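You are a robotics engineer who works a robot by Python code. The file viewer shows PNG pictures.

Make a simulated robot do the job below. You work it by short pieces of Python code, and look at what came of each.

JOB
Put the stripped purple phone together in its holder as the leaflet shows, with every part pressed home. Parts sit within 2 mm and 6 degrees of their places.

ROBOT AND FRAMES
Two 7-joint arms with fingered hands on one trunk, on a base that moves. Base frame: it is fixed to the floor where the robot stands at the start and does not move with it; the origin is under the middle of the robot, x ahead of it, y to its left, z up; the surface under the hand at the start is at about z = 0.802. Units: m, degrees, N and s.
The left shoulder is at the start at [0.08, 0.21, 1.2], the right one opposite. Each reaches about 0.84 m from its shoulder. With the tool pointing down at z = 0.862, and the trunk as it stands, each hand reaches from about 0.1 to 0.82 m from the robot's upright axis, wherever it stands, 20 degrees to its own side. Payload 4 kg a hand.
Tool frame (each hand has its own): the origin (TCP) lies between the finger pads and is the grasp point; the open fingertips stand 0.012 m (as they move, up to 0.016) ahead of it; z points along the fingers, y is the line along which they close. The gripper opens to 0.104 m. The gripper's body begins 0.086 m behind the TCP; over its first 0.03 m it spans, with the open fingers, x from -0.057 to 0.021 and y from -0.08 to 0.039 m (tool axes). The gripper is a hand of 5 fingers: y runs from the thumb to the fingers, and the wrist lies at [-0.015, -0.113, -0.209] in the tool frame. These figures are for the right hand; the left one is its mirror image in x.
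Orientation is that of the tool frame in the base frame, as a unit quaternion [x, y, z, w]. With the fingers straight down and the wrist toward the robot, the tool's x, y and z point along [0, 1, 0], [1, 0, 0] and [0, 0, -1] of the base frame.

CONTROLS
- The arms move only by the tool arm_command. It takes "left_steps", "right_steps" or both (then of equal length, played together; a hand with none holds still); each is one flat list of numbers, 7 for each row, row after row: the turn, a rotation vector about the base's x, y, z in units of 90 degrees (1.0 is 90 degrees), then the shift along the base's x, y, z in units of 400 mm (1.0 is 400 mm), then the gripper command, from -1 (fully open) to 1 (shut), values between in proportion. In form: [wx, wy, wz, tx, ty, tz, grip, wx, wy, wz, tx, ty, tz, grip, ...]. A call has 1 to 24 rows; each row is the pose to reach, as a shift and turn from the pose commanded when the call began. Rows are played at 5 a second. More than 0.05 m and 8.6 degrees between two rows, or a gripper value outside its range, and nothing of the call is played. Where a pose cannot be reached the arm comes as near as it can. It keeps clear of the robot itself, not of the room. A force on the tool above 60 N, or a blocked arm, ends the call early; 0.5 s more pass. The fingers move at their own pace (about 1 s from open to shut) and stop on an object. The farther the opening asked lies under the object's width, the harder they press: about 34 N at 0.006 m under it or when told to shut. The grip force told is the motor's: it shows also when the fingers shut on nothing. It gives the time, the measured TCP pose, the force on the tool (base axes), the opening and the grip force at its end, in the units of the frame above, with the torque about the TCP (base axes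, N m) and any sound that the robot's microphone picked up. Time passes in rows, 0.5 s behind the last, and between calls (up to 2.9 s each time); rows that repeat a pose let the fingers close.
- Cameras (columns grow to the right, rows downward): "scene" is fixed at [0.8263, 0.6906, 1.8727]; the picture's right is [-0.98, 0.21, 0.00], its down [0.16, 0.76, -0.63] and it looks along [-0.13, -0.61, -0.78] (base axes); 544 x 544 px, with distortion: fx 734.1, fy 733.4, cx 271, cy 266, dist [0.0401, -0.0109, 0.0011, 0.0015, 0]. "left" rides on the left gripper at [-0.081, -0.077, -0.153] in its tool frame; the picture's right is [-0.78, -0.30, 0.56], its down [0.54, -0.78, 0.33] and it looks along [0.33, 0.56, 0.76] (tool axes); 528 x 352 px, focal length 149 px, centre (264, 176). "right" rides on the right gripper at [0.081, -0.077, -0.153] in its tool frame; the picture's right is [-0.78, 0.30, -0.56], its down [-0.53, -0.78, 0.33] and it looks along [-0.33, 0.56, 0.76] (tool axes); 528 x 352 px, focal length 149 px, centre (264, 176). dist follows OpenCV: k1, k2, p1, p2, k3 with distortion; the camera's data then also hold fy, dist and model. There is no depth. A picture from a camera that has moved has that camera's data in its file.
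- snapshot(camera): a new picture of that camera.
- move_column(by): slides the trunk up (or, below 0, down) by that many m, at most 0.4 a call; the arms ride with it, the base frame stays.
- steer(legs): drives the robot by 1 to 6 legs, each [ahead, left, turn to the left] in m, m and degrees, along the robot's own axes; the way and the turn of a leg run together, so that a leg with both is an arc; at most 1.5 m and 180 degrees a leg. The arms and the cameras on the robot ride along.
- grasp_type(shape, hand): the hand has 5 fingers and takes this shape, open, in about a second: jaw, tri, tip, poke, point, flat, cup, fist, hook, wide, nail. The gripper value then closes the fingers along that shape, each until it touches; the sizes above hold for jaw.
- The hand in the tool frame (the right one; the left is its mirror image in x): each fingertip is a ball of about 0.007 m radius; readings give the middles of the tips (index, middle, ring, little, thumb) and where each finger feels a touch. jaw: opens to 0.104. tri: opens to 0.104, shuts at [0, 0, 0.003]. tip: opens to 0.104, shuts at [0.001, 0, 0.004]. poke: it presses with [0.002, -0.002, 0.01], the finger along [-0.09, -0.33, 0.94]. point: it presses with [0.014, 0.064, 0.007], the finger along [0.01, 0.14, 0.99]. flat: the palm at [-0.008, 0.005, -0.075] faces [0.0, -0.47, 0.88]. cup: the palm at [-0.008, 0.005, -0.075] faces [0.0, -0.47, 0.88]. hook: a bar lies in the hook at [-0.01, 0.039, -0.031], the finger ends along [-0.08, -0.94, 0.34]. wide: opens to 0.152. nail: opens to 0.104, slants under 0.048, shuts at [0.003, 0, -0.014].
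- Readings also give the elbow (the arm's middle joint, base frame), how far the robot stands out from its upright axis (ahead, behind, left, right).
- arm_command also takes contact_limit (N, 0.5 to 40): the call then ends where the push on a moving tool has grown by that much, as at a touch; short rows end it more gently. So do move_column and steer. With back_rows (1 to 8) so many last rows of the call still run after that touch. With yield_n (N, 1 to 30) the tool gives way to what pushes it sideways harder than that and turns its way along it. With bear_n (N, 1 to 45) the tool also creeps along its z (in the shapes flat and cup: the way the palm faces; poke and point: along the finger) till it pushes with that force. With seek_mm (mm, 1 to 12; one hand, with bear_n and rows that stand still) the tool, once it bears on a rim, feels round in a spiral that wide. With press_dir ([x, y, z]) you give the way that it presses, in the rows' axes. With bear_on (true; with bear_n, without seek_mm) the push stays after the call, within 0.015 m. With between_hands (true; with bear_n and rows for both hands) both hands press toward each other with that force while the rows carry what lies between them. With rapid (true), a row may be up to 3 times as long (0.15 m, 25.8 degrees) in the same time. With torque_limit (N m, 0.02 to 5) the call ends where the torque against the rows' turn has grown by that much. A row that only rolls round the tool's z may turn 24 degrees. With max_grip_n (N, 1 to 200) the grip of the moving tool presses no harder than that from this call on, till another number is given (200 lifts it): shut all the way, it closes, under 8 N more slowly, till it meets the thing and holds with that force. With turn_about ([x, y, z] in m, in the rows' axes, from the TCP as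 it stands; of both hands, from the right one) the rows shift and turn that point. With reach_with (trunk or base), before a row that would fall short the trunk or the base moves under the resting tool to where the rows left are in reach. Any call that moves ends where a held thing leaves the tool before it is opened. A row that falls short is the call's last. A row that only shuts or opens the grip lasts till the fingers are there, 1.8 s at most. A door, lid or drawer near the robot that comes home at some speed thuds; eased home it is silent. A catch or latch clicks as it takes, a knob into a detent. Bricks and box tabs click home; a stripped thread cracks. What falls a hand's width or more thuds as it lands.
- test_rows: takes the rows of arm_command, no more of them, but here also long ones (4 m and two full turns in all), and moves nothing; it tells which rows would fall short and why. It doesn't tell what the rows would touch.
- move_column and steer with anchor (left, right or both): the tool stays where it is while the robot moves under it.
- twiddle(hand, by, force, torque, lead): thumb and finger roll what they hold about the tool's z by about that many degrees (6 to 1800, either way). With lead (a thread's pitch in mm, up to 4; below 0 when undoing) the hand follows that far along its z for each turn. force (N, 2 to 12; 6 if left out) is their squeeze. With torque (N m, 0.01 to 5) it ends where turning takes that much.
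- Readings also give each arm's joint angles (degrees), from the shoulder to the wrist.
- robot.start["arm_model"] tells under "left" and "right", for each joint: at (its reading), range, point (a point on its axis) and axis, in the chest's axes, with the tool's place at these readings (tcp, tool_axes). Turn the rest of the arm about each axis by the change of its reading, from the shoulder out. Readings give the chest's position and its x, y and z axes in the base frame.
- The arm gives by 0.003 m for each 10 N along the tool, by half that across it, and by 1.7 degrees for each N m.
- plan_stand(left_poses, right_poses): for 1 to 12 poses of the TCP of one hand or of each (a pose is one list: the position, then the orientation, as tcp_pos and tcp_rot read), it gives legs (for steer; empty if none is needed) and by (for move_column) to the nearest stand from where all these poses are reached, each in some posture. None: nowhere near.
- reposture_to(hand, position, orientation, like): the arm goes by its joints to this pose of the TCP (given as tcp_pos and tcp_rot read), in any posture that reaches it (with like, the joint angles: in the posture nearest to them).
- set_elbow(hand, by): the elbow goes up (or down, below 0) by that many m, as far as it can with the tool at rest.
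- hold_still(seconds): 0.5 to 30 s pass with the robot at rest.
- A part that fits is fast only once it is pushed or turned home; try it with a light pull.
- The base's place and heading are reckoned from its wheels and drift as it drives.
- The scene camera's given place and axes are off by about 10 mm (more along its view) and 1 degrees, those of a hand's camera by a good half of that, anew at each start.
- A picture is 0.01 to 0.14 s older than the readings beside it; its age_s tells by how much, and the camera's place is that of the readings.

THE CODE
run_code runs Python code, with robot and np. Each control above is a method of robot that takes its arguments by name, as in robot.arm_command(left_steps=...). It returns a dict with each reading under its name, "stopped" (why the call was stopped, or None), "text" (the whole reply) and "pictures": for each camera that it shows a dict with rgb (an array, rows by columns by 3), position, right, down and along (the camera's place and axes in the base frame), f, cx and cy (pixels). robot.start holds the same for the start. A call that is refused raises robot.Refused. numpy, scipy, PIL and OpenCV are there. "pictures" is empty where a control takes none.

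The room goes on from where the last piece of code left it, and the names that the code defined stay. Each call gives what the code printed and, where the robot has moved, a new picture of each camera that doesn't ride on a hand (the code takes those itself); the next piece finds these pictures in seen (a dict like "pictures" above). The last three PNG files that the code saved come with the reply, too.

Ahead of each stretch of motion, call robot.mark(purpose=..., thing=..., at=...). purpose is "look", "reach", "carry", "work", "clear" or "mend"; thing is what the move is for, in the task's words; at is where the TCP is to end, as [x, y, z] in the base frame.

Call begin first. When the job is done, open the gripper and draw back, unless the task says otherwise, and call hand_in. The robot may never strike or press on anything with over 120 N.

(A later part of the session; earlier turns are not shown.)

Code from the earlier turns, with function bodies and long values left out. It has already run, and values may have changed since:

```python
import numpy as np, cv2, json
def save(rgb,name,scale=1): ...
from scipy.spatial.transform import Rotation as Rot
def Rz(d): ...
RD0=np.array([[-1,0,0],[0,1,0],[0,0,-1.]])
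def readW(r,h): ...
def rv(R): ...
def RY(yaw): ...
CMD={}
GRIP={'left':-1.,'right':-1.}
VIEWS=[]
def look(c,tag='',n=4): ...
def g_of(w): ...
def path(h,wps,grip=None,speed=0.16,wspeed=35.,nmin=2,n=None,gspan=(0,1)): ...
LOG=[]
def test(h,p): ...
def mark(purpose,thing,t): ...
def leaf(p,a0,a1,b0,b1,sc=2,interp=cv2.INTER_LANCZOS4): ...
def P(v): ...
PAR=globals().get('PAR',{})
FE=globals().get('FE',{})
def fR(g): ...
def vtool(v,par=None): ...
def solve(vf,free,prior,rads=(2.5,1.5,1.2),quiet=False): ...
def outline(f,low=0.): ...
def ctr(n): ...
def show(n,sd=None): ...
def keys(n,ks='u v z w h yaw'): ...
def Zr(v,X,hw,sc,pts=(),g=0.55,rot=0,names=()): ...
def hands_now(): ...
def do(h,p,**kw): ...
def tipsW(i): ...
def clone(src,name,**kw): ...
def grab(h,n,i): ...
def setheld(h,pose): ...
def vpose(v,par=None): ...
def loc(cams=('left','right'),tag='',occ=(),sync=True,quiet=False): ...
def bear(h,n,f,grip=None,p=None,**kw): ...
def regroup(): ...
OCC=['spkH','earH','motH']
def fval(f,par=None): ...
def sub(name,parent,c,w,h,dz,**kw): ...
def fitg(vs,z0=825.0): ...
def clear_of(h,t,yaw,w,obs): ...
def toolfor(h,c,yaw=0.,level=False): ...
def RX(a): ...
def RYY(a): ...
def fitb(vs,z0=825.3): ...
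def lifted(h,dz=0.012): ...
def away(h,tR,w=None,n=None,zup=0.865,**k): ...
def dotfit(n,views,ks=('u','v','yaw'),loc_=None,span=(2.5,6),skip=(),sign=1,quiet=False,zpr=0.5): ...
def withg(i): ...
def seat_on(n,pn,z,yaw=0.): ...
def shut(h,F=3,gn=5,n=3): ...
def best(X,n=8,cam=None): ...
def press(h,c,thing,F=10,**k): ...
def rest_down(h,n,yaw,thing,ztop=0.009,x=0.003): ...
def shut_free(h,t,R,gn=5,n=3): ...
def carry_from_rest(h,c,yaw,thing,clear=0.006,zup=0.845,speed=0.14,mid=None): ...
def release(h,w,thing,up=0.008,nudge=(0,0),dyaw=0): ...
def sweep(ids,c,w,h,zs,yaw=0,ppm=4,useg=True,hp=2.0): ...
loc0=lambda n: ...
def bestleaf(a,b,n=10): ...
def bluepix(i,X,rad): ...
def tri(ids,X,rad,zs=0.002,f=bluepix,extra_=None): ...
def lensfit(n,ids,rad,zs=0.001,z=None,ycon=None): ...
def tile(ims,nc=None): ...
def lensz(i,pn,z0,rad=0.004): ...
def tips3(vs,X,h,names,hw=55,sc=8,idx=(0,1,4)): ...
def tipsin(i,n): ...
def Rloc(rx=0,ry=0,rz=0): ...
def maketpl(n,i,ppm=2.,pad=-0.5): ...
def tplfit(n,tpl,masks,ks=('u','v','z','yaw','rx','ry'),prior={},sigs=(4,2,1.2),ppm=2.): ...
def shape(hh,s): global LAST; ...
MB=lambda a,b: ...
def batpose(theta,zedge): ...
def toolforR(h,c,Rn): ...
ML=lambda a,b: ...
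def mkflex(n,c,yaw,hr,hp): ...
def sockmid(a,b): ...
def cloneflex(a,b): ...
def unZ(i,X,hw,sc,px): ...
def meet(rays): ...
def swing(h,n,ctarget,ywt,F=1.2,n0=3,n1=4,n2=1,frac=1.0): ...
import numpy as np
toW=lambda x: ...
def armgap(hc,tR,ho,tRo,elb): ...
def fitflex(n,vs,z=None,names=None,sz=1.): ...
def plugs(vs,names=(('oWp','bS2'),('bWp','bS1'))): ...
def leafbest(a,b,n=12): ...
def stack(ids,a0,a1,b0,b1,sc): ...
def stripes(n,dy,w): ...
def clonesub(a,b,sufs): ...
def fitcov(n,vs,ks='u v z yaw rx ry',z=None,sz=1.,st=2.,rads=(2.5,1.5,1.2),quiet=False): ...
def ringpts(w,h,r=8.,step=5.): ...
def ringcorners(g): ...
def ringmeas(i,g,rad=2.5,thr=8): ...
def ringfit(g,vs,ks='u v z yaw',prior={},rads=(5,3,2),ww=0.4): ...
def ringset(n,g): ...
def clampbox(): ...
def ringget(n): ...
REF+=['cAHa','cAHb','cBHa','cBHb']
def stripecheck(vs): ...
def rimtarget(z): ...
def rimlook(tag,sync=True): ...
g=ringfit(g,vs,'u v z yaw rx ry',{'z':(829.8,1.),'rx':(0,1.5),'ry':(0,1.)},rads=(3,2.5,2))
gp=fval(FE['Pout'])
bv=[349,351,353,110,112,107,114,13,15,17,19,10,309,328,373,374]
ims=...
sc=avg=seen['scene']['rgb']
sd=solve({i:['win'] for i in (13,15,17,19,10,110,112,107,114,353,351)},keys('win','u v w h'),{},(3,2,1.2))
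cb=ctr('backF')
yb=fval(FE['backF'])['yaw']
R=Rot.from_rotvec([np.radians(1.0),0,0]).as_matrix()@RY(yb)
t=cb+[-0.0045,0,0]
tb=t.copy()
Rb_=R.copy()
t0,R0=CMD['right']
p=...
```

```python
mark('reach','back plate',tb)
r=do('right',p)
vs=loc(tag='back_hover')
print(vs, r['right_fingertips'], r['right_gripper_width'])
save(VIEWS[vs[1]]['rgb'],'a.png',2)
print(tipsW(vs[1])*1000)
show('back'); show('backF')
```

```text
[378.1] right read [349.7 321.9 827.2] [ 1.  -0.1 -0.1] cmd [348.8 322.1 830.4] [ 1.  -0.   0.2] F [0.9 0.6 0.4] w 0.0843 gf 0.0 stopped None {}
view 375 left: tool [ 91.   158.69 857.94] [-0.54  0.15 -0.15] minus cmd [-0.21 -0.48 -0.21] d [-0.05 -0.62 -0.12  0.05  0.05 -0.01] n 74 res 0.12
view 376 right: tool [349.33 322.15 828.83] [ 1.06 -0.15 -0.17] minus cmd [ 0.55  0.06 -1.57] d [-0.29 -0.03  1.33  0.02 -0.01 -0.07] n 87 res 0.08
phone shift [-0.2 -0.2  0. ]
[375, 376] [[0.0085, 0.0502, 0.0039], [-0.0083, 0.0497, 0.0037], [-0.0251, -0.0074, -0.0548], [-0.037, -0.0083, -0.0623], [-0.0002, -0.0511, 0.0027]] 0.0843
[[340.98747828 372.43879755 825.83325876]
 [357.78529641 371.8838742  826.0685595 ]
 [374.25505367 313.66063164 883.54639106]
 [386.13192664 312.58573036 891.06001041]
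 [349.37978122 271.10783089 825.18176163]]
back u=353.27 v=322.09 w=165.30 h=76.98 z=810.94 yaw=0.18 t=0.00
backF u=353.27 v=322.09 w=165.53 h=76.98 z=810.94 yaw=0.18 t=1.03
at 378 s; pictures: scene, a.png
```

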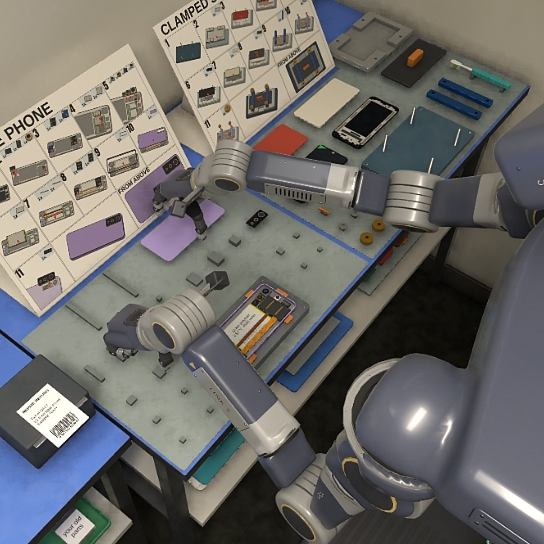

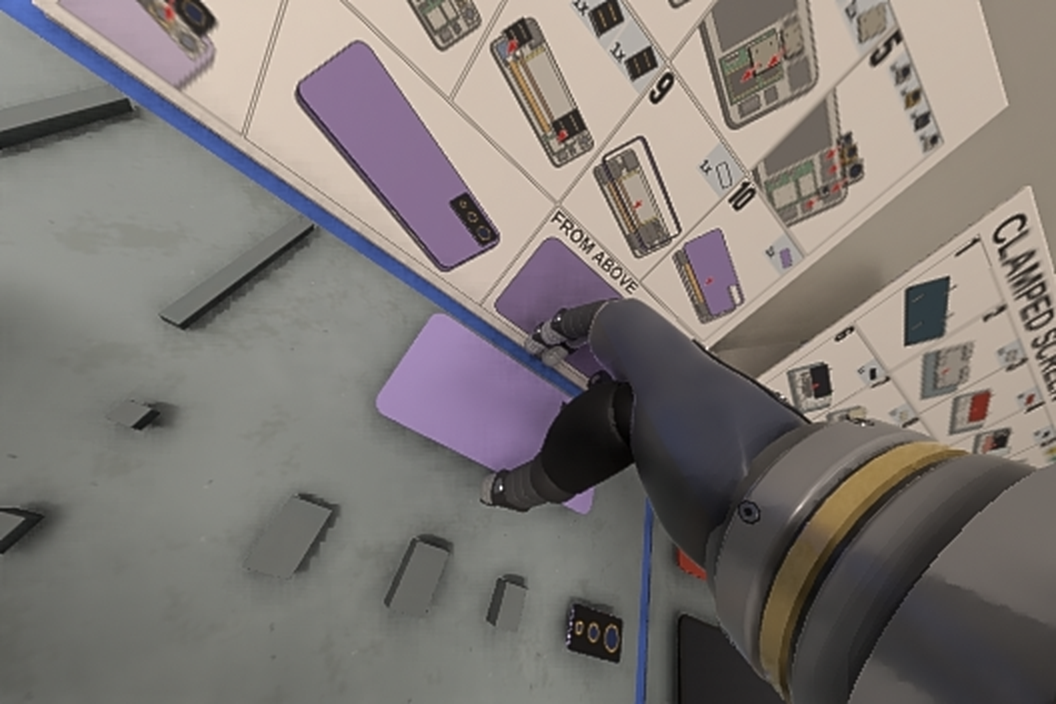

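```python
mark('reach','back plate',tb)
print(CMD['right'][0]*1000)
tq=tb+[0,0,0.0012]
p=path('right',[(tq,Rb_)],g_of(0.082),n=4); p+=[p[-1]]*3
r=bear('right',0,2,p=p)
vs=loc(tag='back_down',sync=False)
print(vs, r['right_fingertips'], r['right_gripper_width'], {k:v for k,v in r.items() if 'touch' in k})
print((tipsW(vs[1])*1000).round(1))
save(np.hstack([Zr(vs[1],np.array([0.349,0.364,0.811]),25,10,names=['back']),Zr(vs[1],np.array([0.349,0.28,0.811]),25,10,names=['back'])]),'a.png')
```

```text
[349.3260047  322.14952597 828.82627419]
[379.7] right read [347.8 321.9 814.3] [1.3 0.1 0.4] cmd [348.8 322.1 815.6] [ 1.  -0.   0.2] F [-0.9  0.4  0.9] w 0.0812 gf 0.0 stopped None {'left_mean force': [-0.19, -0.01, 0.13], 'right_mean force': [0.41, -0.56, 3.4], 'right_touch': [None, None, None, None, [0.0033, -0.0537, 0.0102]]}
view 377 left: tool [ 90.77 158.52 857.39] [-0.55  0.17 -0.07] minus cmd [-0.22 -0.17 -0.55] d [-0.13  0.78  0.9   0.08  0.05  0.01] n 77 res 0.15
view 378 right: tool [347.9  322.23 814.28] [1.23 0.23 0.41] minus cmd [-0.87  0.14 -0.07] d [ 0.05  0.09  0.38 -0.01  0.   -0.01] n 76 res 0.07
phone shift [-0.2 -0.2  0. ]
[377, 378] [[0.0094, 0.0484, 0.0035], [-0.0091, 0.0485, 0.0043], [-0.0251, -0.0074, -0.0548], [-0.037, -0.0083, -0.0623], [0.0001, -0.0482, 0.0027]] 0.0812 {'right_touch': [None, None, None, None, [0.0033, -0.0537, 0.0102]]}
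[[338.1 370.6 811.9]
 [356.6 370.9 811. ]
 [373.3 313.8 868.8]
 [385.2 312.9 876.2]
 [348.1 274.1 810.5]]
at 380 s; pictures: scene, a.png
```

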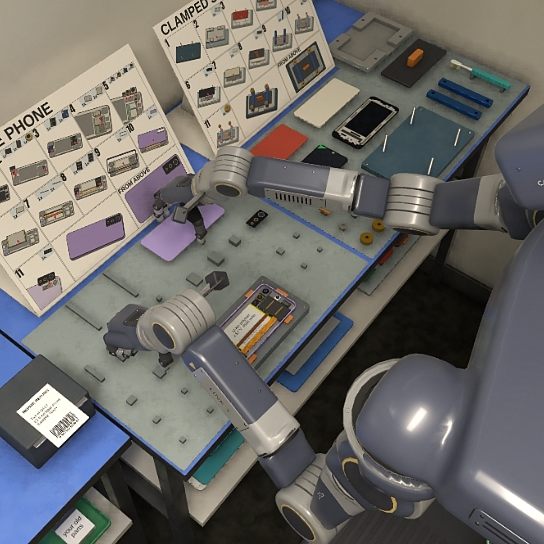

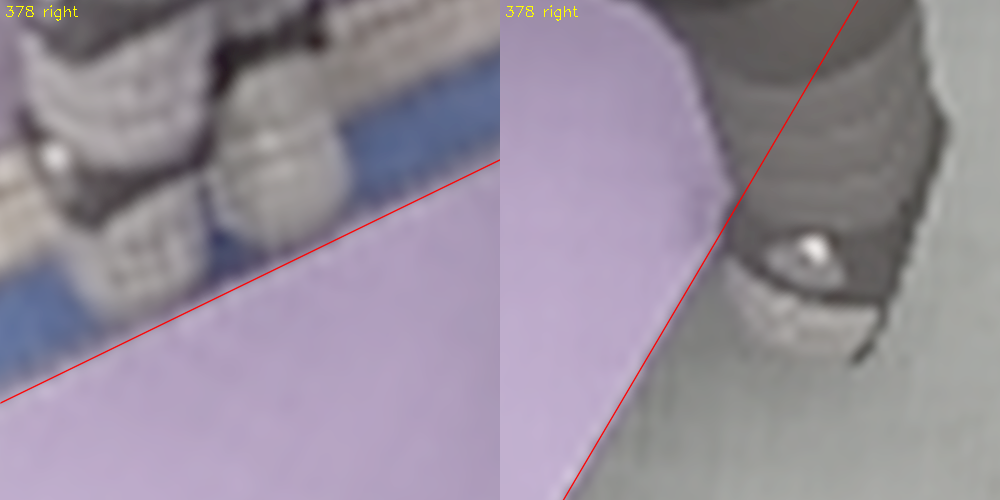

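```python
t1,R1=vtool(VIEWS[378]); print(t1*1000, rv(R1))
Rg=Rz(0.18)@Rot.from_euler('x',0.5,degrees=True).as_matrix()@RD0
print(rv(Rg), rv(Rb_))
CMD['right']=(np.r_[t1[:2],CMD['right'][0][2]],R1)
tg=np.array([0.3484,0.3221,CMD['right'][0][2]-0.0002])
mark('reach','back plate',tg)
g=g_of(0.071)
p=[(tg,Rg,GRIP['right']),(tg,Rg,g),(tg,Rg,g),(tg,Rg,g)]
r=bear('right',0,1.5,p=p,max_grip_n=5)
if 'back' in REF: REF.remove('back')
vs=loc(tag='back_shut',sync=False)
print(vs, r['right_fingertips'], r['right_gripper_width'], r['right_touch'])
print((tipsW(vs[1])*1000).round(1))
save(np.hstack([Zr(vs[1],np.array([0.349,0.364,0.811]),25,10,names=['back']),Zr(vs[1],np.array([0.349,0.28,0.811]),25,10,names=['back'])]),'a.png')
save(Zr(vs[1],np.array([0.33,0.32,0.811]),80,6,names=['back']),'b.png')
```

```text
[347.90093594 322.22845017 814.27928526] [1.23209972 0.23387228 0.41098221]
[0.49999959 0.0007854  0.17999886] [ 0.99999913 -0.00161123  0.18462844]
[381.3] right read [349.2 320.5 814. ] [ 0.4 -0.   0.1] cmd [348.4 322.1 814.2] [0.5 0.  0.2] F [0.2 0.8 2.6] w 0.0744 gf 4.8 stopped None {'left_mean force': [-0.16, -0.21, -0.08], 'right_mean force': [-0.02, 0.15, 1.11], 'right_touch': [[0.0088, 0.0383, 0.0009], [-0.0096, 0.0393, 0.0034], None, None, [0.0009, -0.0431, 0.0054]]}
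view 379 left: tool [ 90.73 158.55 857.72] [-0.51  0.13 -0.08] minus cmd [-0.26 -0.15 -0.22] d [-0.1   0.85  0.91  0.11  0.01 -0.  ] n 70 res 0.09
view 380 right: tool [349.29 322.04 814.3 ] [0.4  0.01 0.11] minus cmd [ 0.89 -0.06  1.1 ] d [-0.08  0.07  0.39  0.02  0.04 -0.08] n 58 res 0.06
phone shift [-0.2 -0.2  0. ]
[379, 380] [[0.0092, 0.0422, 0.0038], [-0.0093, 0.0426, 0.0041], [-0.0243, -0.0077, -0.0622], [-0.0359, -0.0072, -0.0667], [-0.0002, -0.0451, 0.0027]] 0.0744 [[0.0088, 0.0383, 0.0009], [-0.0096, 0.0393, 0.0034], None, None, [0.0009, -0.0431, 0.0054]]
[[340.  364.3 810.8]
 [358.5 364.7 810.5]
 [373.6 314.  876.4]
 [385.2 314.4 880.9]
 [349.6 277.  811.3]]
at 381 s; pictures: scene, a.png, b.png
```

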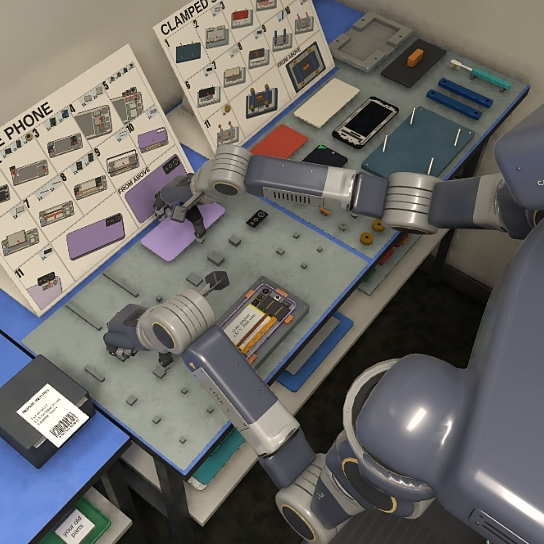

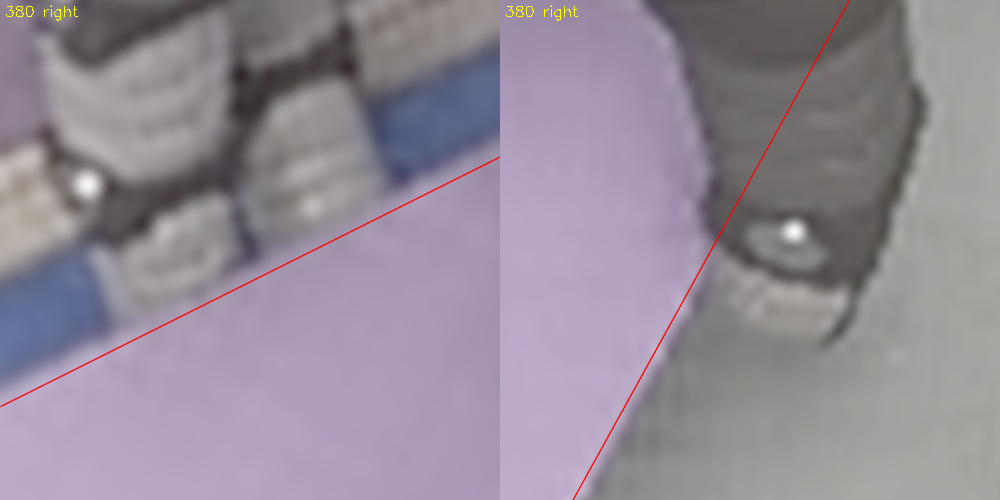

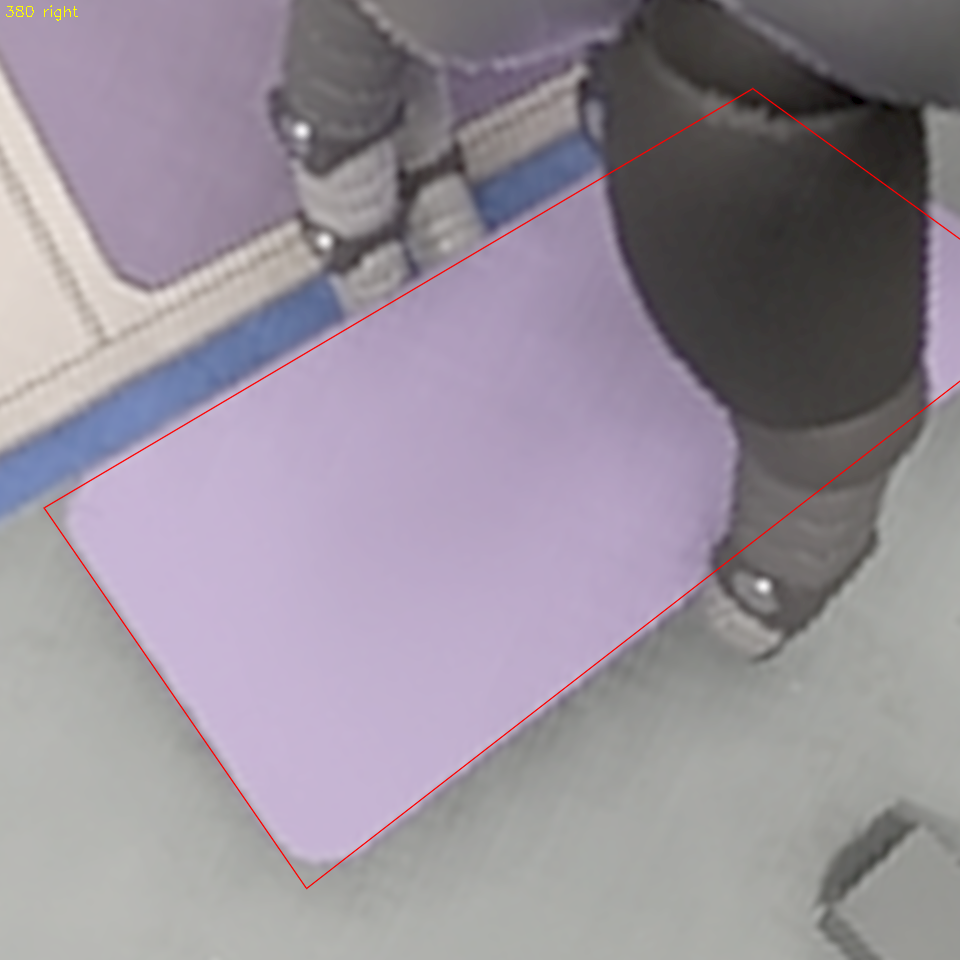

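```python
sd=solve({380:['back']},keys('back','u v yaw'),{})
show('back')
grab('right','back',380)
t1,R1=vtool(VIEWS[380])
CMD['right']=(np.r_[t1[:2],CMD['right'][0][2]],R1)
cP=ctr('Pout'); print(cP, fval(FE['Pout']))
mark('carry','back plate',np.array([cP[0]-0.004,cP[1],0.836]))
t0,R0=CMD['right']
r=do('right',[(t0+[0,0,0.002],R0,GRIP['right']),(t0+[0,-0.0003,0.005],R0,GRIP['right']),(t0+[0,-0.001,0.009],R0,GRIP['right'])])
setheld('right',readW(r,'right'))
vs=loc(tag='back_lift',occ=['back'])
setheld('right',vtool(VIEWS[vs[1]])); show('back')
print(vs, r['right_fingertips'], r['right_gripper_width'], r['right_touch'])
save(Zr(vs[1],ctr('back')-[0.02,0,0],80,6,names=['back']),'b.png')
```

```text
fit {380: (7, 0.13)}
back u=353.25 v=323.35 w=165.30 h=76.98 z=810.94 yaw=0.96 t=0.00
in hand [-3.96  1.28  3.37] yaw 0.85
[0.2506986  0.07348315 0.82409763] {'u': np.float64(250.69860436097218), 'v': np.float64(73.48315039997007), 'w': np.float64(160.82680086741797), 'h': np.float64(72.58708764884535), 'z': np.float64(824.0976345621052), 'yaw': np.float64(0.1642699136832097), 't': 0.0, 'rx': 0.0, 'ry': 0.0}
[382.4] right read [349.  321.6 821.7] [ 0.4 -0.   0.1] cmd [349.3 321.  822.2] [0.4 0.  0.1] F [ 0.  -0.1 -0.1] w 0.0692 gf 1.8 stopped None {'right_touch': [[0.0085, 0.0395, -0.0043], None, None, None, [0.0012, -0.0365, 0.0015]]}
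view 381 left: tool [ 90.75 158.52 857.67] [-0.51  0.13 -0.07] minus cmd [-0.25 -0.17 -0.27] d [-0.08  0.83  0.96  0.11  0.02  0.01] n 68 res 0.1
view 382 right: tool [349.15 320.87 822.36] [ 0.4  -0.02  0.05] minus cmd [-0.14 -0.17  0.16] d [ 0.16 -0.66  0.93 -0.01  0.01 -0.09] n 52 res 0.06
phone shift [-0.2 -0.2  0. ]
back u=353.11 v=322.18 w=165.30 h=76.98 z=819.01 yaw=0.90 t=0.00 rx=-0.01 ry=-0.03
[381, 382] [[0.0082, 0.043, 0.0042], [-0.0094, 0.0398, 0.0037], [-0.025, -0.0055, -0.0633], [-0.0367, -0.0058, -0.0687], [0.001, -0.0434, 0.0027]] 0.0692 [[0.0085, 0.0395, -0.0043], None, None, None, [0.0012, -0.0365, 0.0015]]
at 382 s; pictures: scene, b.png
```

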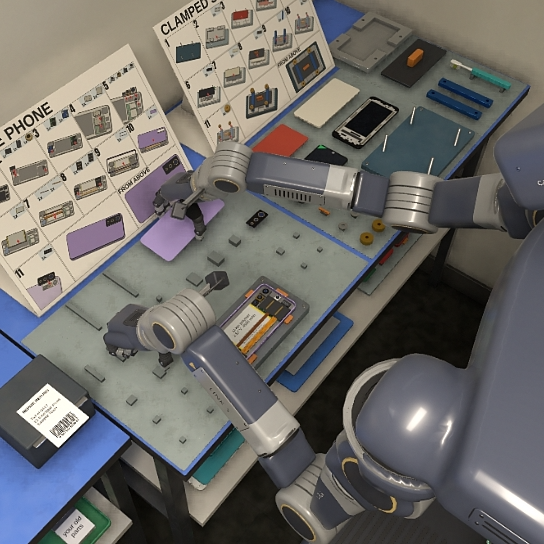

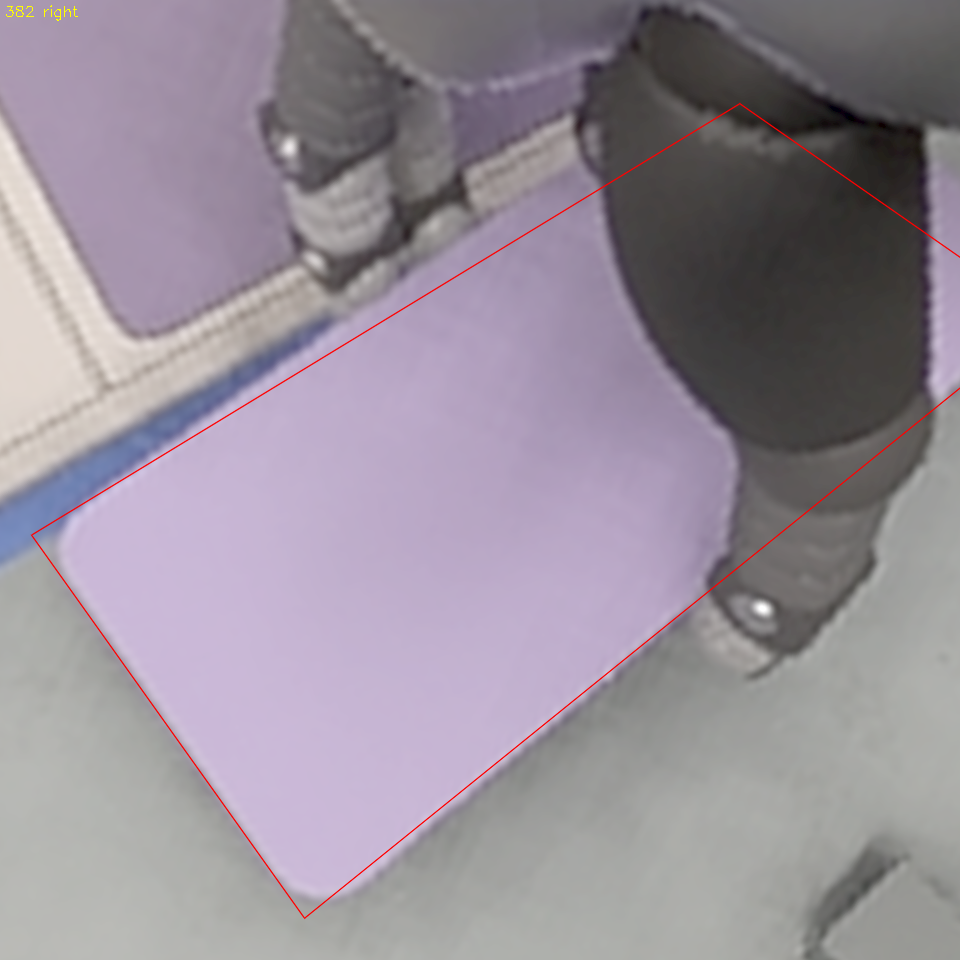

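```python
v=look('scene','back_lift'); v['hands']=hands_now(); v['occ']=list(OCC); v['base']=VIEWS[0]['base']; v['pid']=0; v['pose']=vpose(v); print(v['id'])
si=v['id']
print(FE['back'])
sv={k:PAR[k] for k in keys('back','u v z yaw rx ry')}
pr={k:(sv[k],s) for k,s in zip(keys('back','u v z yaw rx ry'),(3,3,4,3,5,5))}
sd=solve({382:['back'],381:['back'],si:['back']},keys('back','u v z yaw rx ry'),pr,rads=(6,4,2.5,1.5))
show('back',sd)
save(Zr(382,ctr('back')-[0.0,0,0],100,5,names=['back']),'a.png')
save(Zr(381,ctr('back')-[0.0,0,0],100,5,names=['back']),'b.png')
save(Zr(si,ctr('back')-[0.0,0,0],100,5,names=['back']),'c.png')
```

```text
383
{'name': 'back', 'pol': 1, 'ch': 'PG', 'r': 10, 'kind': 'rect', 'sides': (0, 1, 2, 3), 'thr': 10, 'step': 6, 'wt': 0.7, 'mode': 'back', 'k': {'u': 'back.u', 'v': 'back.v', 'w': 'back.w', 'h': 'back.h', 'z': 'back.z', 'yaw': 'back.yaw', 't': 'back.t', 'rx': 'back.rx', 'ry': 'back.ry'}}
fit {382: (20, 0.11), 381: (12, 0.05), 383: (1, 0.2)}
back u=352.86±0.14 v=322.81±0.67 w=165.30 h=76.98 z=824.63±0.42 yaw=0.31±0.37 t=0.00 rx=2.85±1.38 ry=-7.21±0.66
at 382 s; pictures: a.png, b.png, c.png
```

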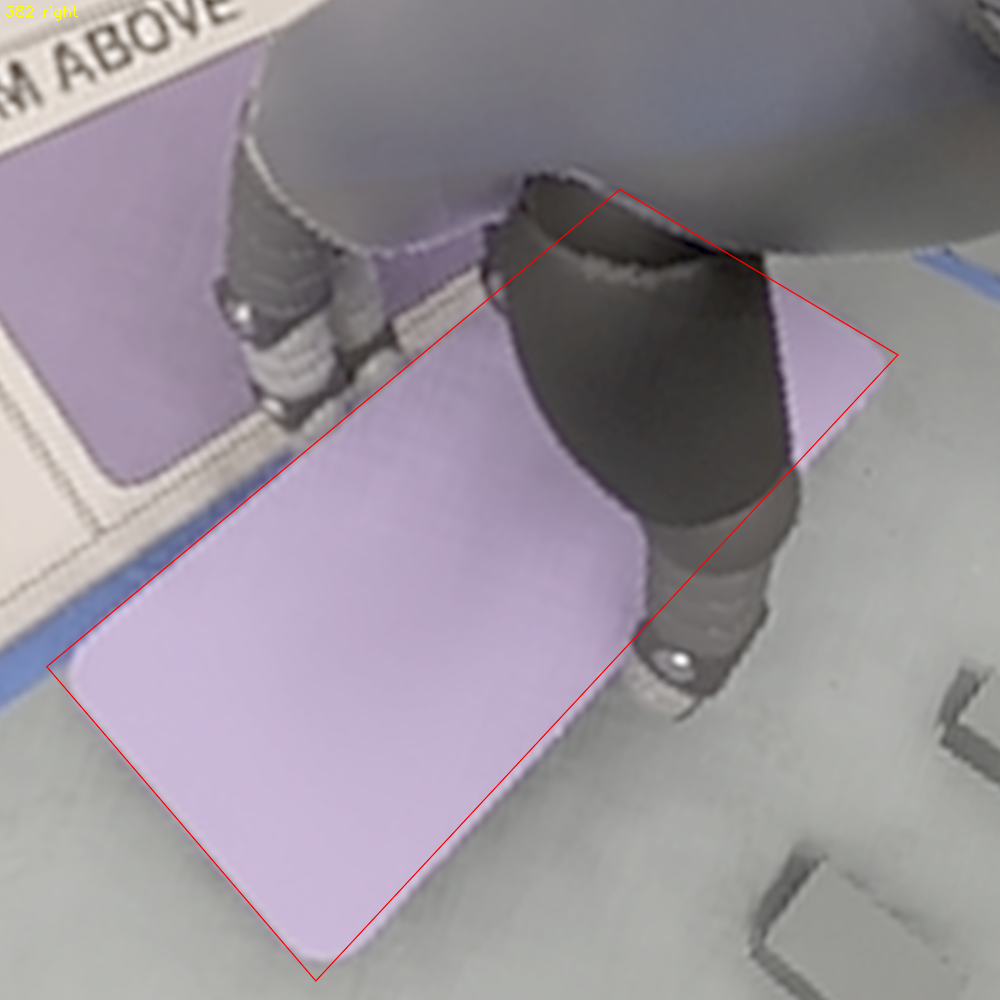

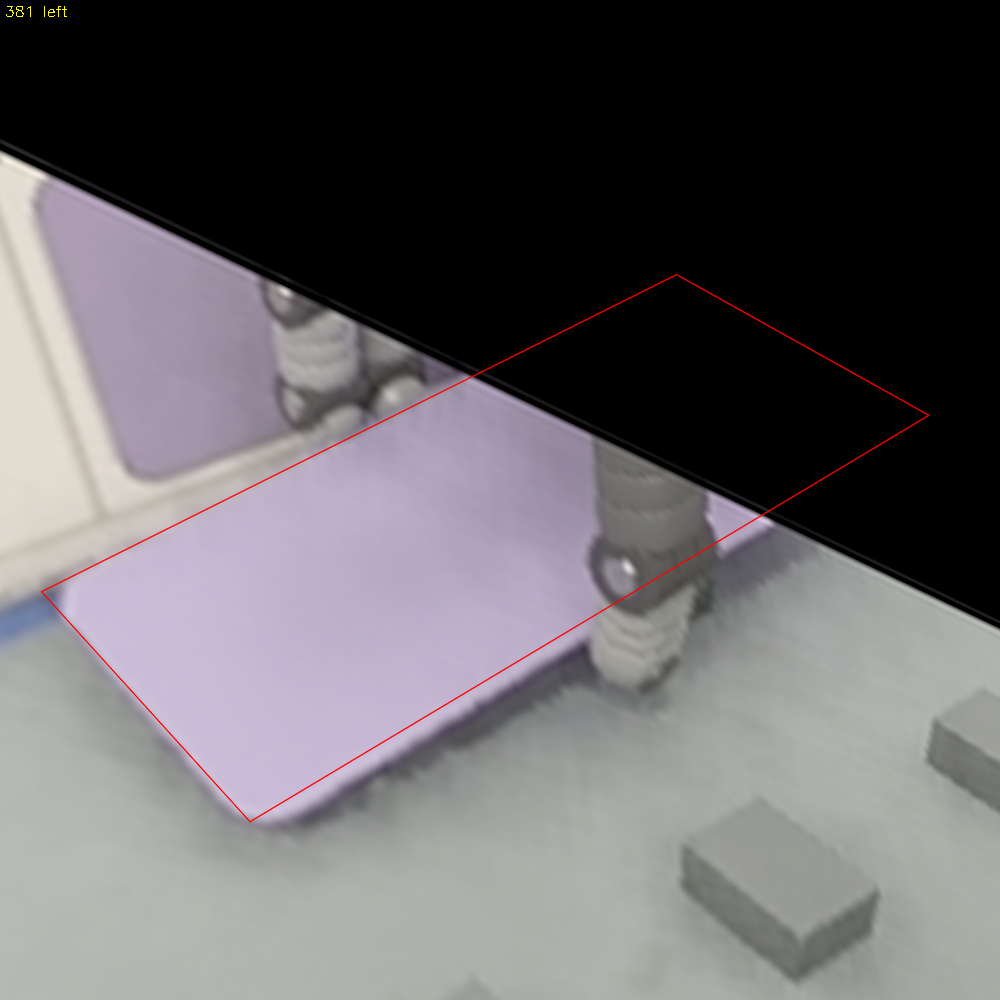

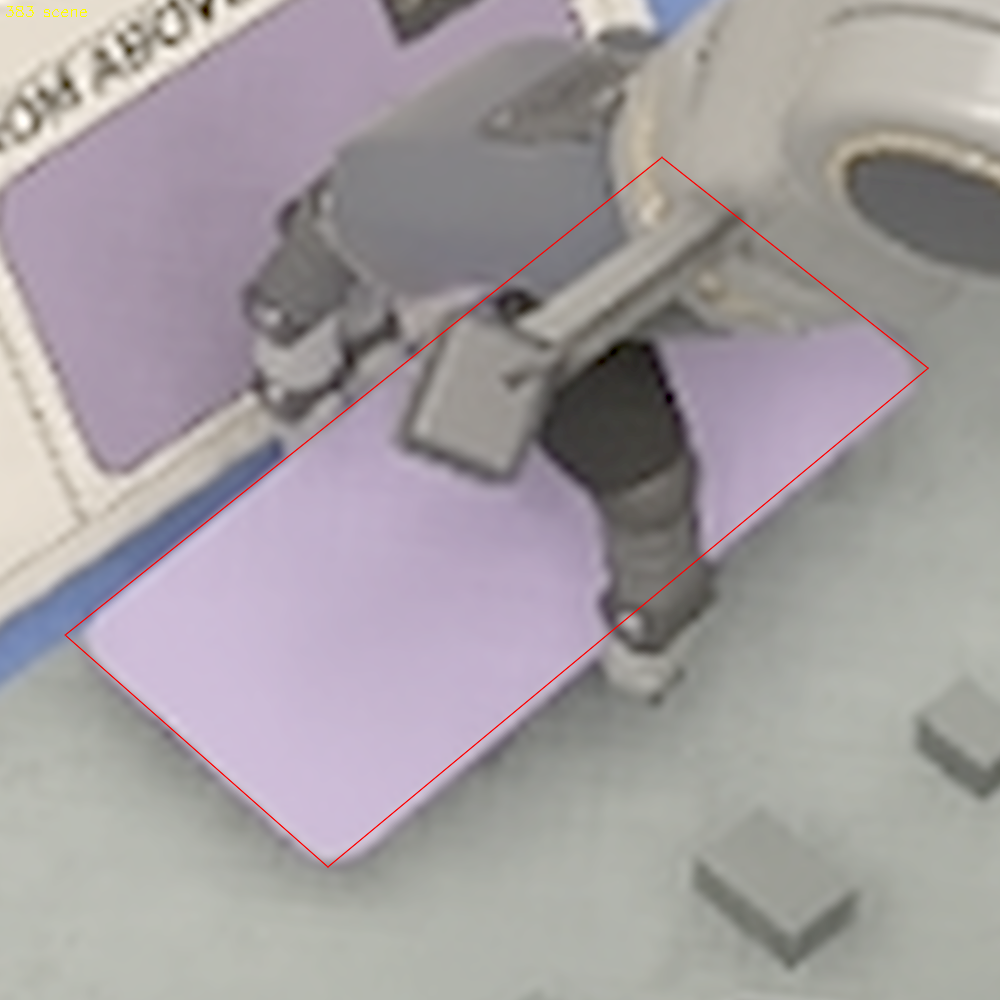

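```python
def setp(n,**kw):
    for k,val in kw.items(): PAR[FE[n]['k'][k]]=float(val)
setp('back',u=352.9,v=322.5,z=823.5,yaw=0.3,rx=6.,ry=-6.5)
pr={k:(PAR[k],s) for k,s in zip(keys('back','u v z yaw rx ry'),(5,5,5,5,8,8))}
vs=loc(tag='back_lift2',occ=['back'],sync=False); print(vs)
sd=solve({382:['back'],381:['back'],vs[0]:['back'],vs[1]:['back']},keys('back','u v z yaw rx ry'),pr,rads=(4,3,2.5,1.5))
show('back',sd)
save(Zr(vs[1],ctr('back')-[0.0,0,0],100,5,names=['back']),'a.png')
save(Zr(vs[0],ctr('back')-[0.0,0,0],100,5,names=['back']),'b.png')
r=robot.hold_still(seconds=0.5) if False else None
print((outline(FE['back'],0)*1000).round(1)[:8])
```

```text
view 384 left: tool [ 90.74 158.55 857.68] [-0.51  0.13 -0.08] minus cmd [-0.    0.03  0.01] d [-0.09  0.86  0.98  0.11  0.01  0.  ] n 70 res 0.1
view 385 right: tool [349.17 320.88 822.37] [ 0.4  -0.02  0.04] minus cmd [0.01 0.   0.  ] d [ 0.18 -0.66  0.93 -0.01  0.01 -0.09] n 52 res 0.06
phone shift [-0.2 -0.2  0. ]
[384, 385]
fit {382: (19, 0.06), 381: (13, 0.05), 384: (13, 0.05), 385: (20, 0.08)}
back u=352.79±0.11 v=322.47±0.57 w=165.30 h=76.98 z=821.87±3.10 yaw=0.09±0.36 t=0.00 rx=8.27±4.81 ry=-8.09±0.70
[[434.2 359.9 839. ]
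 [270.5 361.3 815.8]
 [271.4 285.1 804.8]
 [435.1 283.7 827.9]
 [434.2 359.9 839. ]]
at 382 s; pictures: a.png, b.png
```

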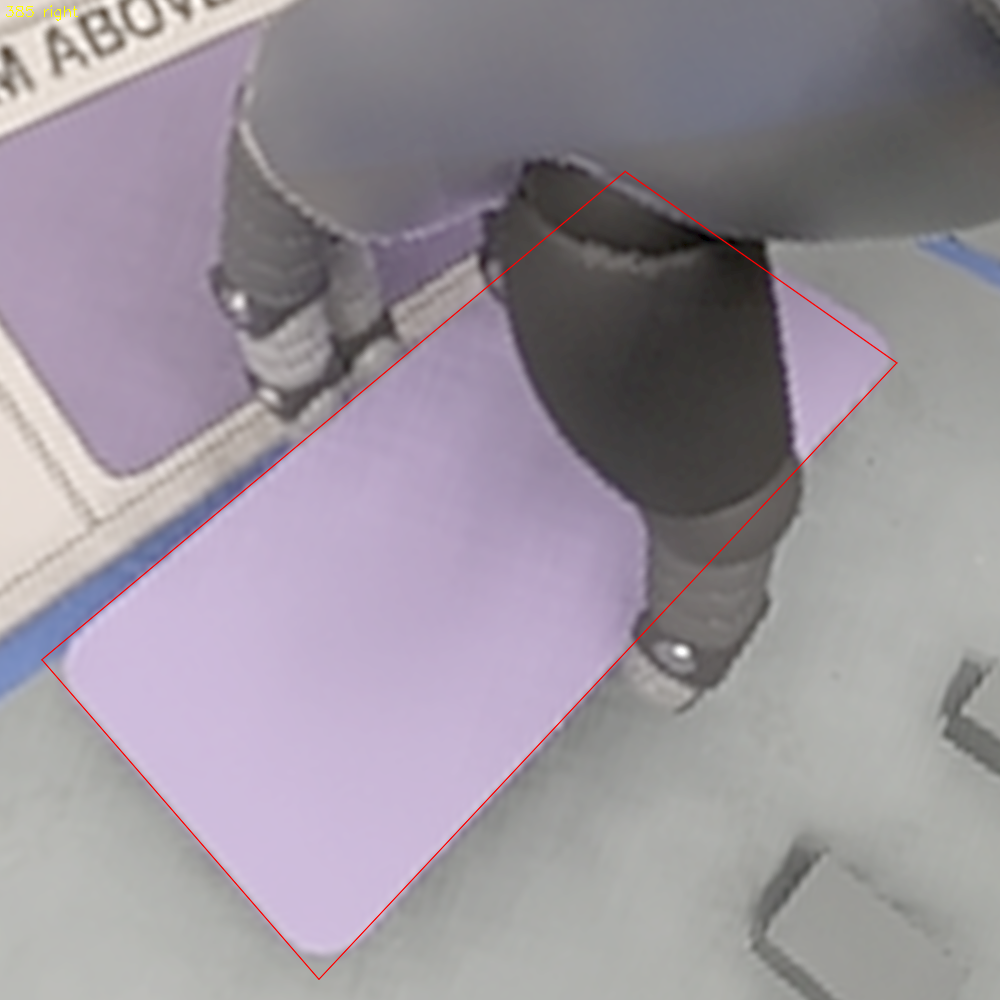

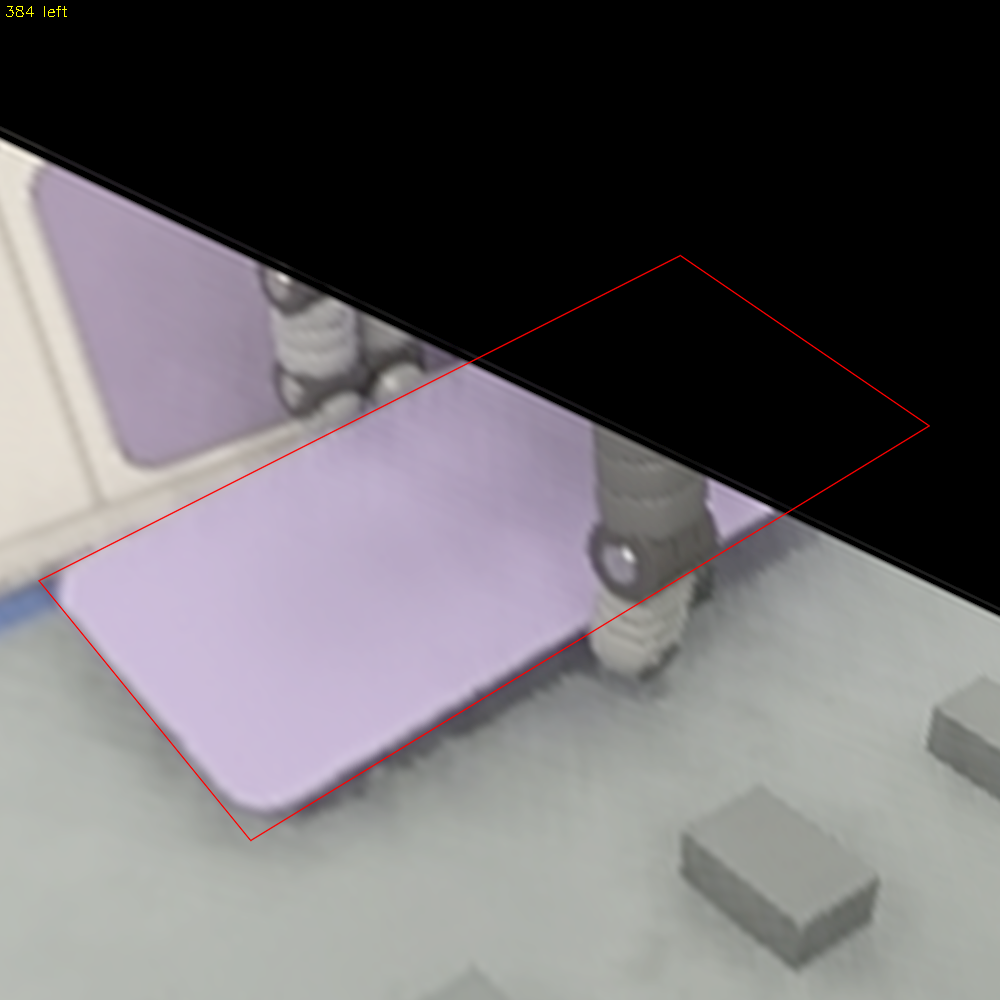

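```python
print(FE['backF'])
setp('back',u=352.9,v=322.5,z=823.3,yaw=0.2,rx=5.7,ry=-7.6)
for k in ('rx','ry'): FE['backF']['k'][k]=FE['back']['k'][k]
pr={k:(PAR[k],s) for k,s in zip(keys('back','u v z yaw rx ry'),(5,5,5,5,8,8))}
sd=solve({i:['back','backF'] for i in (381,382,384,385)},keys('back','u v z yaw rx ry'),pr,rads=(3,2.5,1.5,1.2))
show('back',sd)
g=fval(FE['back']); Rp=fR(g); c=ctr('back'); t,R=vtool(VIEWS[385])
for nm,loc_ in (('far idx',[-0.012,0.0385,-0.0005]),('far mid',[0.0057,0.0385,-0.0005]),('near thumb',[-0.004,-0.0385,-0.0005])):
    print(nm,((c+Rp@loc_-t)@R*1000).round(1))
print(np.array(VIEWS[385]['tips'])*1000)
now={k:PAR[k] for k in keys('back','u v z yaw rx ry')}
# state at 380
setp('back',u=353.2,v=322.3,z=811.5,yaw=0.2,rx=1,ry=0)
pr={k:(PAR[k],s) for k,s in zip(keys('back','u v z yaw rx ry'),(5,5,5,5,8,8))}
sd=solve({i:['back','backF'] for i in (379,380)},keys('back','u v z yaw rx ry'),pr,rads=(3,2.5,1.5,1.2))
show('back',sd)
g=fval(FE['back']); Rp=fR(g); c=ctr('back'); t,R=vtool(VIEWS[380])
for nm,loc_ in (('far idx',[-0.013,0.0385,-0.0005]),('far mid',[0.0053,0.0385,-0.0005]),('near thumb',[-0.004,-0.0385,-0.0005])):
    print(nm,((c+Rp@loc_-t)@R*1000).round(1))
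print(np.array(VIEWS[380]['tips'])*1000)
PAR.update(now)
print(list(LOG[-1].keys()))
for L in LOG[-45:]:
    print(round(L.get('time',0),1) if 'time' in L else '', [ (h[0],L.get(h+'_gripper_width'),L.get(h+'_grip_force'),[None if x is None else (np.array(x)*1000).round(1).tolist() for x in L.get(h+'_touch',[]) if x is not None]) for h in ('left','right')])
```

```text
{'name': 'backF', 'pol': 1, 'ch': 'PG', 'r': 10, 'kind': 'rect', 'sides': (0, 1, 2, 3), 'thr': 10, 'step': 6, 'wt': 0.7, 'mode': 'sil', 'k': {'u': 'backF.u', 'v': 'backF.v', 'w': 'backF.w', 'h': 'backF.h', 'z': 'backF.z', 'yaw': 'backF.yaw', 't': 'backF.t', 'rx': 'backF.rx', 'ry': 'backF.ry'}}
fit {381: (12, 0.05), 382: (20, 0.08), 384: (12, 0.06), 385: (21, 0.07)}
back u=352.79±0.11 v=322.22±0.48 w=165.30 h=76.98 z=824.63±0.30 yaw=0.25±0.27 t=0.00 rx=4.06±1.02 ry=-7.69±0.50
far idx [ 8.5 39.8 -2.6]
far mid [-9.  39.8 -5. ]
near thumb [ -0.  -37.    1.2]
[[  8.2  43.    4.2]
 [ -9.4  39.8   3.7]
 [-25.   -5.5 -63.3]
 [-36.7  -5.8 -68.7]
 [  1.  -43.4   2.7]]
fit {379: (48, 0.24), 380: (36, 0.38)}
back u=353.34±5.00 v=319.50±0.57 w=165.30 h=76.98 z=813.79±0.63 yaw=1.33±0.44 t=0.00 rx=3.28±0.22 ry=1.63±0.15
far idx [ 9.8 35.6 -1.3]
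far mid [-8.5 36.  -0.8]
near thumb [ -0.8 -41.1   2.8]
[[  9.2  42.2   3.8]
 [ -9.3  42.6   4.1]
 [-24.3  -7.7 -62.2]
 [-35.9  -7.2 -66.7]
 [ -0.2 -45.1   2.7]]
['stopped', 'text', 'time', 'left_tcp_pos', 'left_tcp_rot', 'left_wrist_force', 'left_moment', 'left_gripper_width', 'left_gripper_force', 'left_shape', 'left_fingertips', 'left_joint angles', 'left_elbow', 'right_tcp_pos', 'right_tcp_rot', 'right_wrist_force', 'right_moment', 'right_gripper_width', 'right_gripper_force', 'right_shape', 'right_fingertips', 'right_touch', 'right_joint angles', 'right_elbow', "right joints allow a turn about the tool's z of", 'trunk travel left (down, up)', 'robot x, y, heading', 'stands out', 'chest position', 'chest axes']
302.2 [('l', 0.0003, None, []), ('r', 0.0002, None, [[5.8, 2.7, -10.3]])]
305.2 [('l', 0.0003, None, []), ('r', 0.0381, None, [])]
306.4 [('l', 0.0003, None, []), ('r', 0.0381, None, [])]
307.4 [('l', 0.0003, None, []), ('r', 0.0303, None, [[-1.8, 17.1, -8.8], [0.0, -17.5, -7.7]])]
310.8 [('l', 0.0003, None, []), ('r', 0.0289, None, [[-1.7, 17.7, -6.2], [-2.0, -17.7, -6.5]])]
312.2 [('l', 0.0003, None, []), ('r', 0.0289, None, [[-0.8, 17.8, -8.3], [-1.1, -17.3, -7.2]])]
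314.9 [('l', 0.0003, None, []), ('r', 0.0379, None, [[3.7, 32.2, -7.4]])]
317.8 [('l', 0.0003, None, []), ('r', 0.0088, None, [])]
318.9 [('l', 0.0003, None, []), ('r', 0.0, None, [])]
320.4 [('l', 0.0003, None, []), ('r', 0.0, None, [[5.2, 3.4, -9.8]])]
322.1 [('l', 0.0003, None, []), ('r', 0.0, None, [])]
323.3 [('l', 0.0003, None, []), ('r', 0.0, None, [[4.9, 1.8, -10.0]])]
325.9 [('l', 0.0003, None, []), ('r', 0.0479, None, [])]
326.7 [('l', 0.0003, None, []), ('r', 0.0524, None, [])]
327.5 [('l', 0.0003, None, []), ('r', 0.0524, None, [])]
328.6 [('l', 0.0003, None, []), ('r', 0.0435, None, [[-3.0, 24.6, -8.2], [1.5, -24.1, -14.7]])]
329.9 [('l', 0.0003, None, []), ('r', 0.0506, None, [])]
331.8 [('l', 0.0003, None, []), ('r', 0.0432, None, [[-2.7, 24.3, -8.3], [-0.4, -23.5, -6.6]])]
334.5 [('l', 0.0003, None, []), ('r', 0.0432, None, [[-3.2, 25.2, -8.5], [-1.5, -23.8, -6.9]])]
335.9 [('l', 0.0003, None, []), ('r', 0.0432, None, [[-1.8, 26.1, -7.8], [-1.8, -24.3, -7.6]])]
337.8 [('l', 0.0003, None, []), ('r', 0.0494, None, [])]
339.5 [('l', 0.0003, None, []), ('r', 0.0044, None, [[7.5, 9.8, -5.8]])]
340.8 [('l', 0.0003, None, []), ('r', 0.0, None, [])]
342.1 [('l', 0.0003, None, []), ('r', 0.0, None, [])]
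343.1 [('l', 0.0003, None, []), ('r', 0.0, None, [[6.0, 2.0, -10.1]])]
345.0 [('l', 0.0003, None, []), ('r', 0.0, None, [])]
345.9 [('l', 0.0948, None, []), ('r', 0.0, None, [])]
357.4 [('l', 0.0868, None, []), ('r', 0.0, None, [])]
358.5 [('l', 0.0853, None, []), ('r', 0.0, None, [])]
359.6 [('l', 0.0766, None, [[-9.0, 40.2, 4.6], [9.1, 39.9, 3.3], [0.1, -37.2, 2.7]]), ('r', 0.0, None, [])]
362.9 [('l', 0.0747, None, [[-8.1, 39.0, 3.8], [8.5, 39.2, 4.1], [0.2, -38.5, 3.7]]), ('r', 0.0, None, [])]
364.0 [('l', 0.0747, None, [[-8.0, 38.4, 4.6], [9.9, 39.3, 3.9], [0.2, -37.5, 3.1]]), ('r', 0.0, None, [])]
364.8 [('l', 0.0747, None, [[-7.3, 38.8, 3.7], [9.2, 40.0, 4.6], [-0.3, -37.6, 3.8]]), ('r', 0.0, None, [])]
366.3 [('l', 0.0755, None, [[-8.9, 40.5, 5.3], [10.1, 41.6, 7.6], [-0.2, -36.4, 3.3]]), ('r', 0.0, None, [])]
368.6 [('l', 0.0869, None, []), ('r', 0.0, None, [])]
369.5 [('l', 0.0656, None, []), ('r', 0.0, None, [])]
370.6 [('l', 0.0623, None, [[12.3, 36.4, 12.3], [-0.3, -39.2, 10.7]]), ('r', 0.0, None, [])]
371.7 [('l', 0.0606, None, [[11.1, 37.4, 12.3], [0.1, -38.9, 10.2]]), ('r', 0.0, None, [])]
373.1 [('l', 0.0627, None, [[10.7, 37.1, 10.9], [-0.8, -38.9, 8.5]]), ('r', 0.0, None, [])]
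375.2 [('l', 0.0626, None, []), ('r', 0.0, None, [])]
376.1 [('l', 0.0626, None, []), ('r', 0.0965, None, [])]
378.1 [('l', 0.0626, None, []), ('r', 0.0843, None, [])]
379.7 [('l', 0.0626, None, []), ('r', 0.0812, None, [[3.3, -53.7, 10.2]])]
381.3 [('l', 0.0626, None, []), ('r', 0.0744, None, [[8.8, 38.3, 0.9], [-9.6, 39.3, 3.4], [0.9, -43.1, 5.4]])]
382.4 [('l', 0.0626, None, []), ('r', 0.0692, None, [[8.5, 39.5, -4.3], [1.2, -36.5, 1.5]])]
at 382 s; pictures: none, as the robot has not moved
```

```python
for k in ('u','v','z','yaw','rx','ry'): FE['backF']['k'][k]=FE['back']['k'][k]
def fitback(vl,init=None,sig=(5,5,5,5,8,8),rads=(3,2.5,1.5,1.2)):
    if init: setp('back',**init)
    pr={k:(PAR[k],s) for k,s in zip(keys('back','u v z yaw rx ry'),sig)}
    sd=solve({i:['back','backF'] for i in vl},keys('back','u v z yaw rx ry'),pr,rads=rads); show('back',sd)
def inhand(i):
    g=fval(FE['back']); Rp=fR(g); c=ctr('back'); t,R=vtool(VIEWS[i]); tips=np.array(VIEWS[i]['tips'])
    for nm,j,s in (('idx',0,1),('mid',1,1),('thumb',4,-1)):
        W=t+R@tips[j]; l=(W-c)@Rp; print(nm,'tip centre in plate frame',(l*1000).round(1),' plate mid above centre',round(-0.5-l[2]*1000,1))
fitback([379,380],dict(u=353.2,v=322.3,z=812,yaw=0.2,rx=2,ry=0)); inhand(380)
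save(Zr(380,ctr('back'),100,5,names=['back']),'c.png')
fitback([381,382,384,385],dict(u=352.9,v=322.5,z=823.5,yaw=0.2,rx=5.5,ry=-7.6)); inhand(385)
T=tipsW(385)
X=T[4]+[0,0,0.012]
save(np.hstack([Zr(i,X,30,8,pts=[(T[4],0.007)],names=['back']) for i in (385,384,383)]),'a.png')
X2=T[0]+[0,0.004,0.012]
save(np.hstack([Zr(i,X2,30,8,pts=[(T[0],0.007),(T[1],0.007)],names=['back']) for i in (385,384,383)]),'b.png')
```

```text
fit {379: (51, 0.3), 380: (35, 0.18)}
back u=353.73±0.10 v=320.98±0.23 w=165.30 h=76.98 z=813.27±0.30 yaw=-0.27±0.22 t=0.00 rx=1.82±0.19 ry=-0.79±0.31
idx tip centre in plate frame [-14.   43.1  -3.6]  plate mid above centre 3.1
mid tip centre in plate frame [ 4.5 43.6 -4.2]  plate mid above centre 3.7
thumb tip centre in plate frame [ -4.  -44.1  -0.5]  plate mid above centre 0.0
fit {381: (38, 0.08), 382: (32, 0.07), 384: (38, 0.07), 385: (33, 0.06)}
back u=352.79±0.07 v=321.58±0.13 w=165.30 h=76.98 z=824.49±0.14 yaw=0.30±0.10 t=0.00 rx=5.43±0.14 ry=-8.02±0.14
idx tip centre in plate frame [-12.6  41.7  -8.3]  plate mid above centre 7.8
mid tip centre in plate frame [  4.9  38.4 -10. ]  plate mid above centre 9.5
thumb tip centre in plate frame [ -5.2 -44.3  -0.2]  plate mid above centre -0.3
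at 382 s; pictures: c.png, a.png, b.png
```

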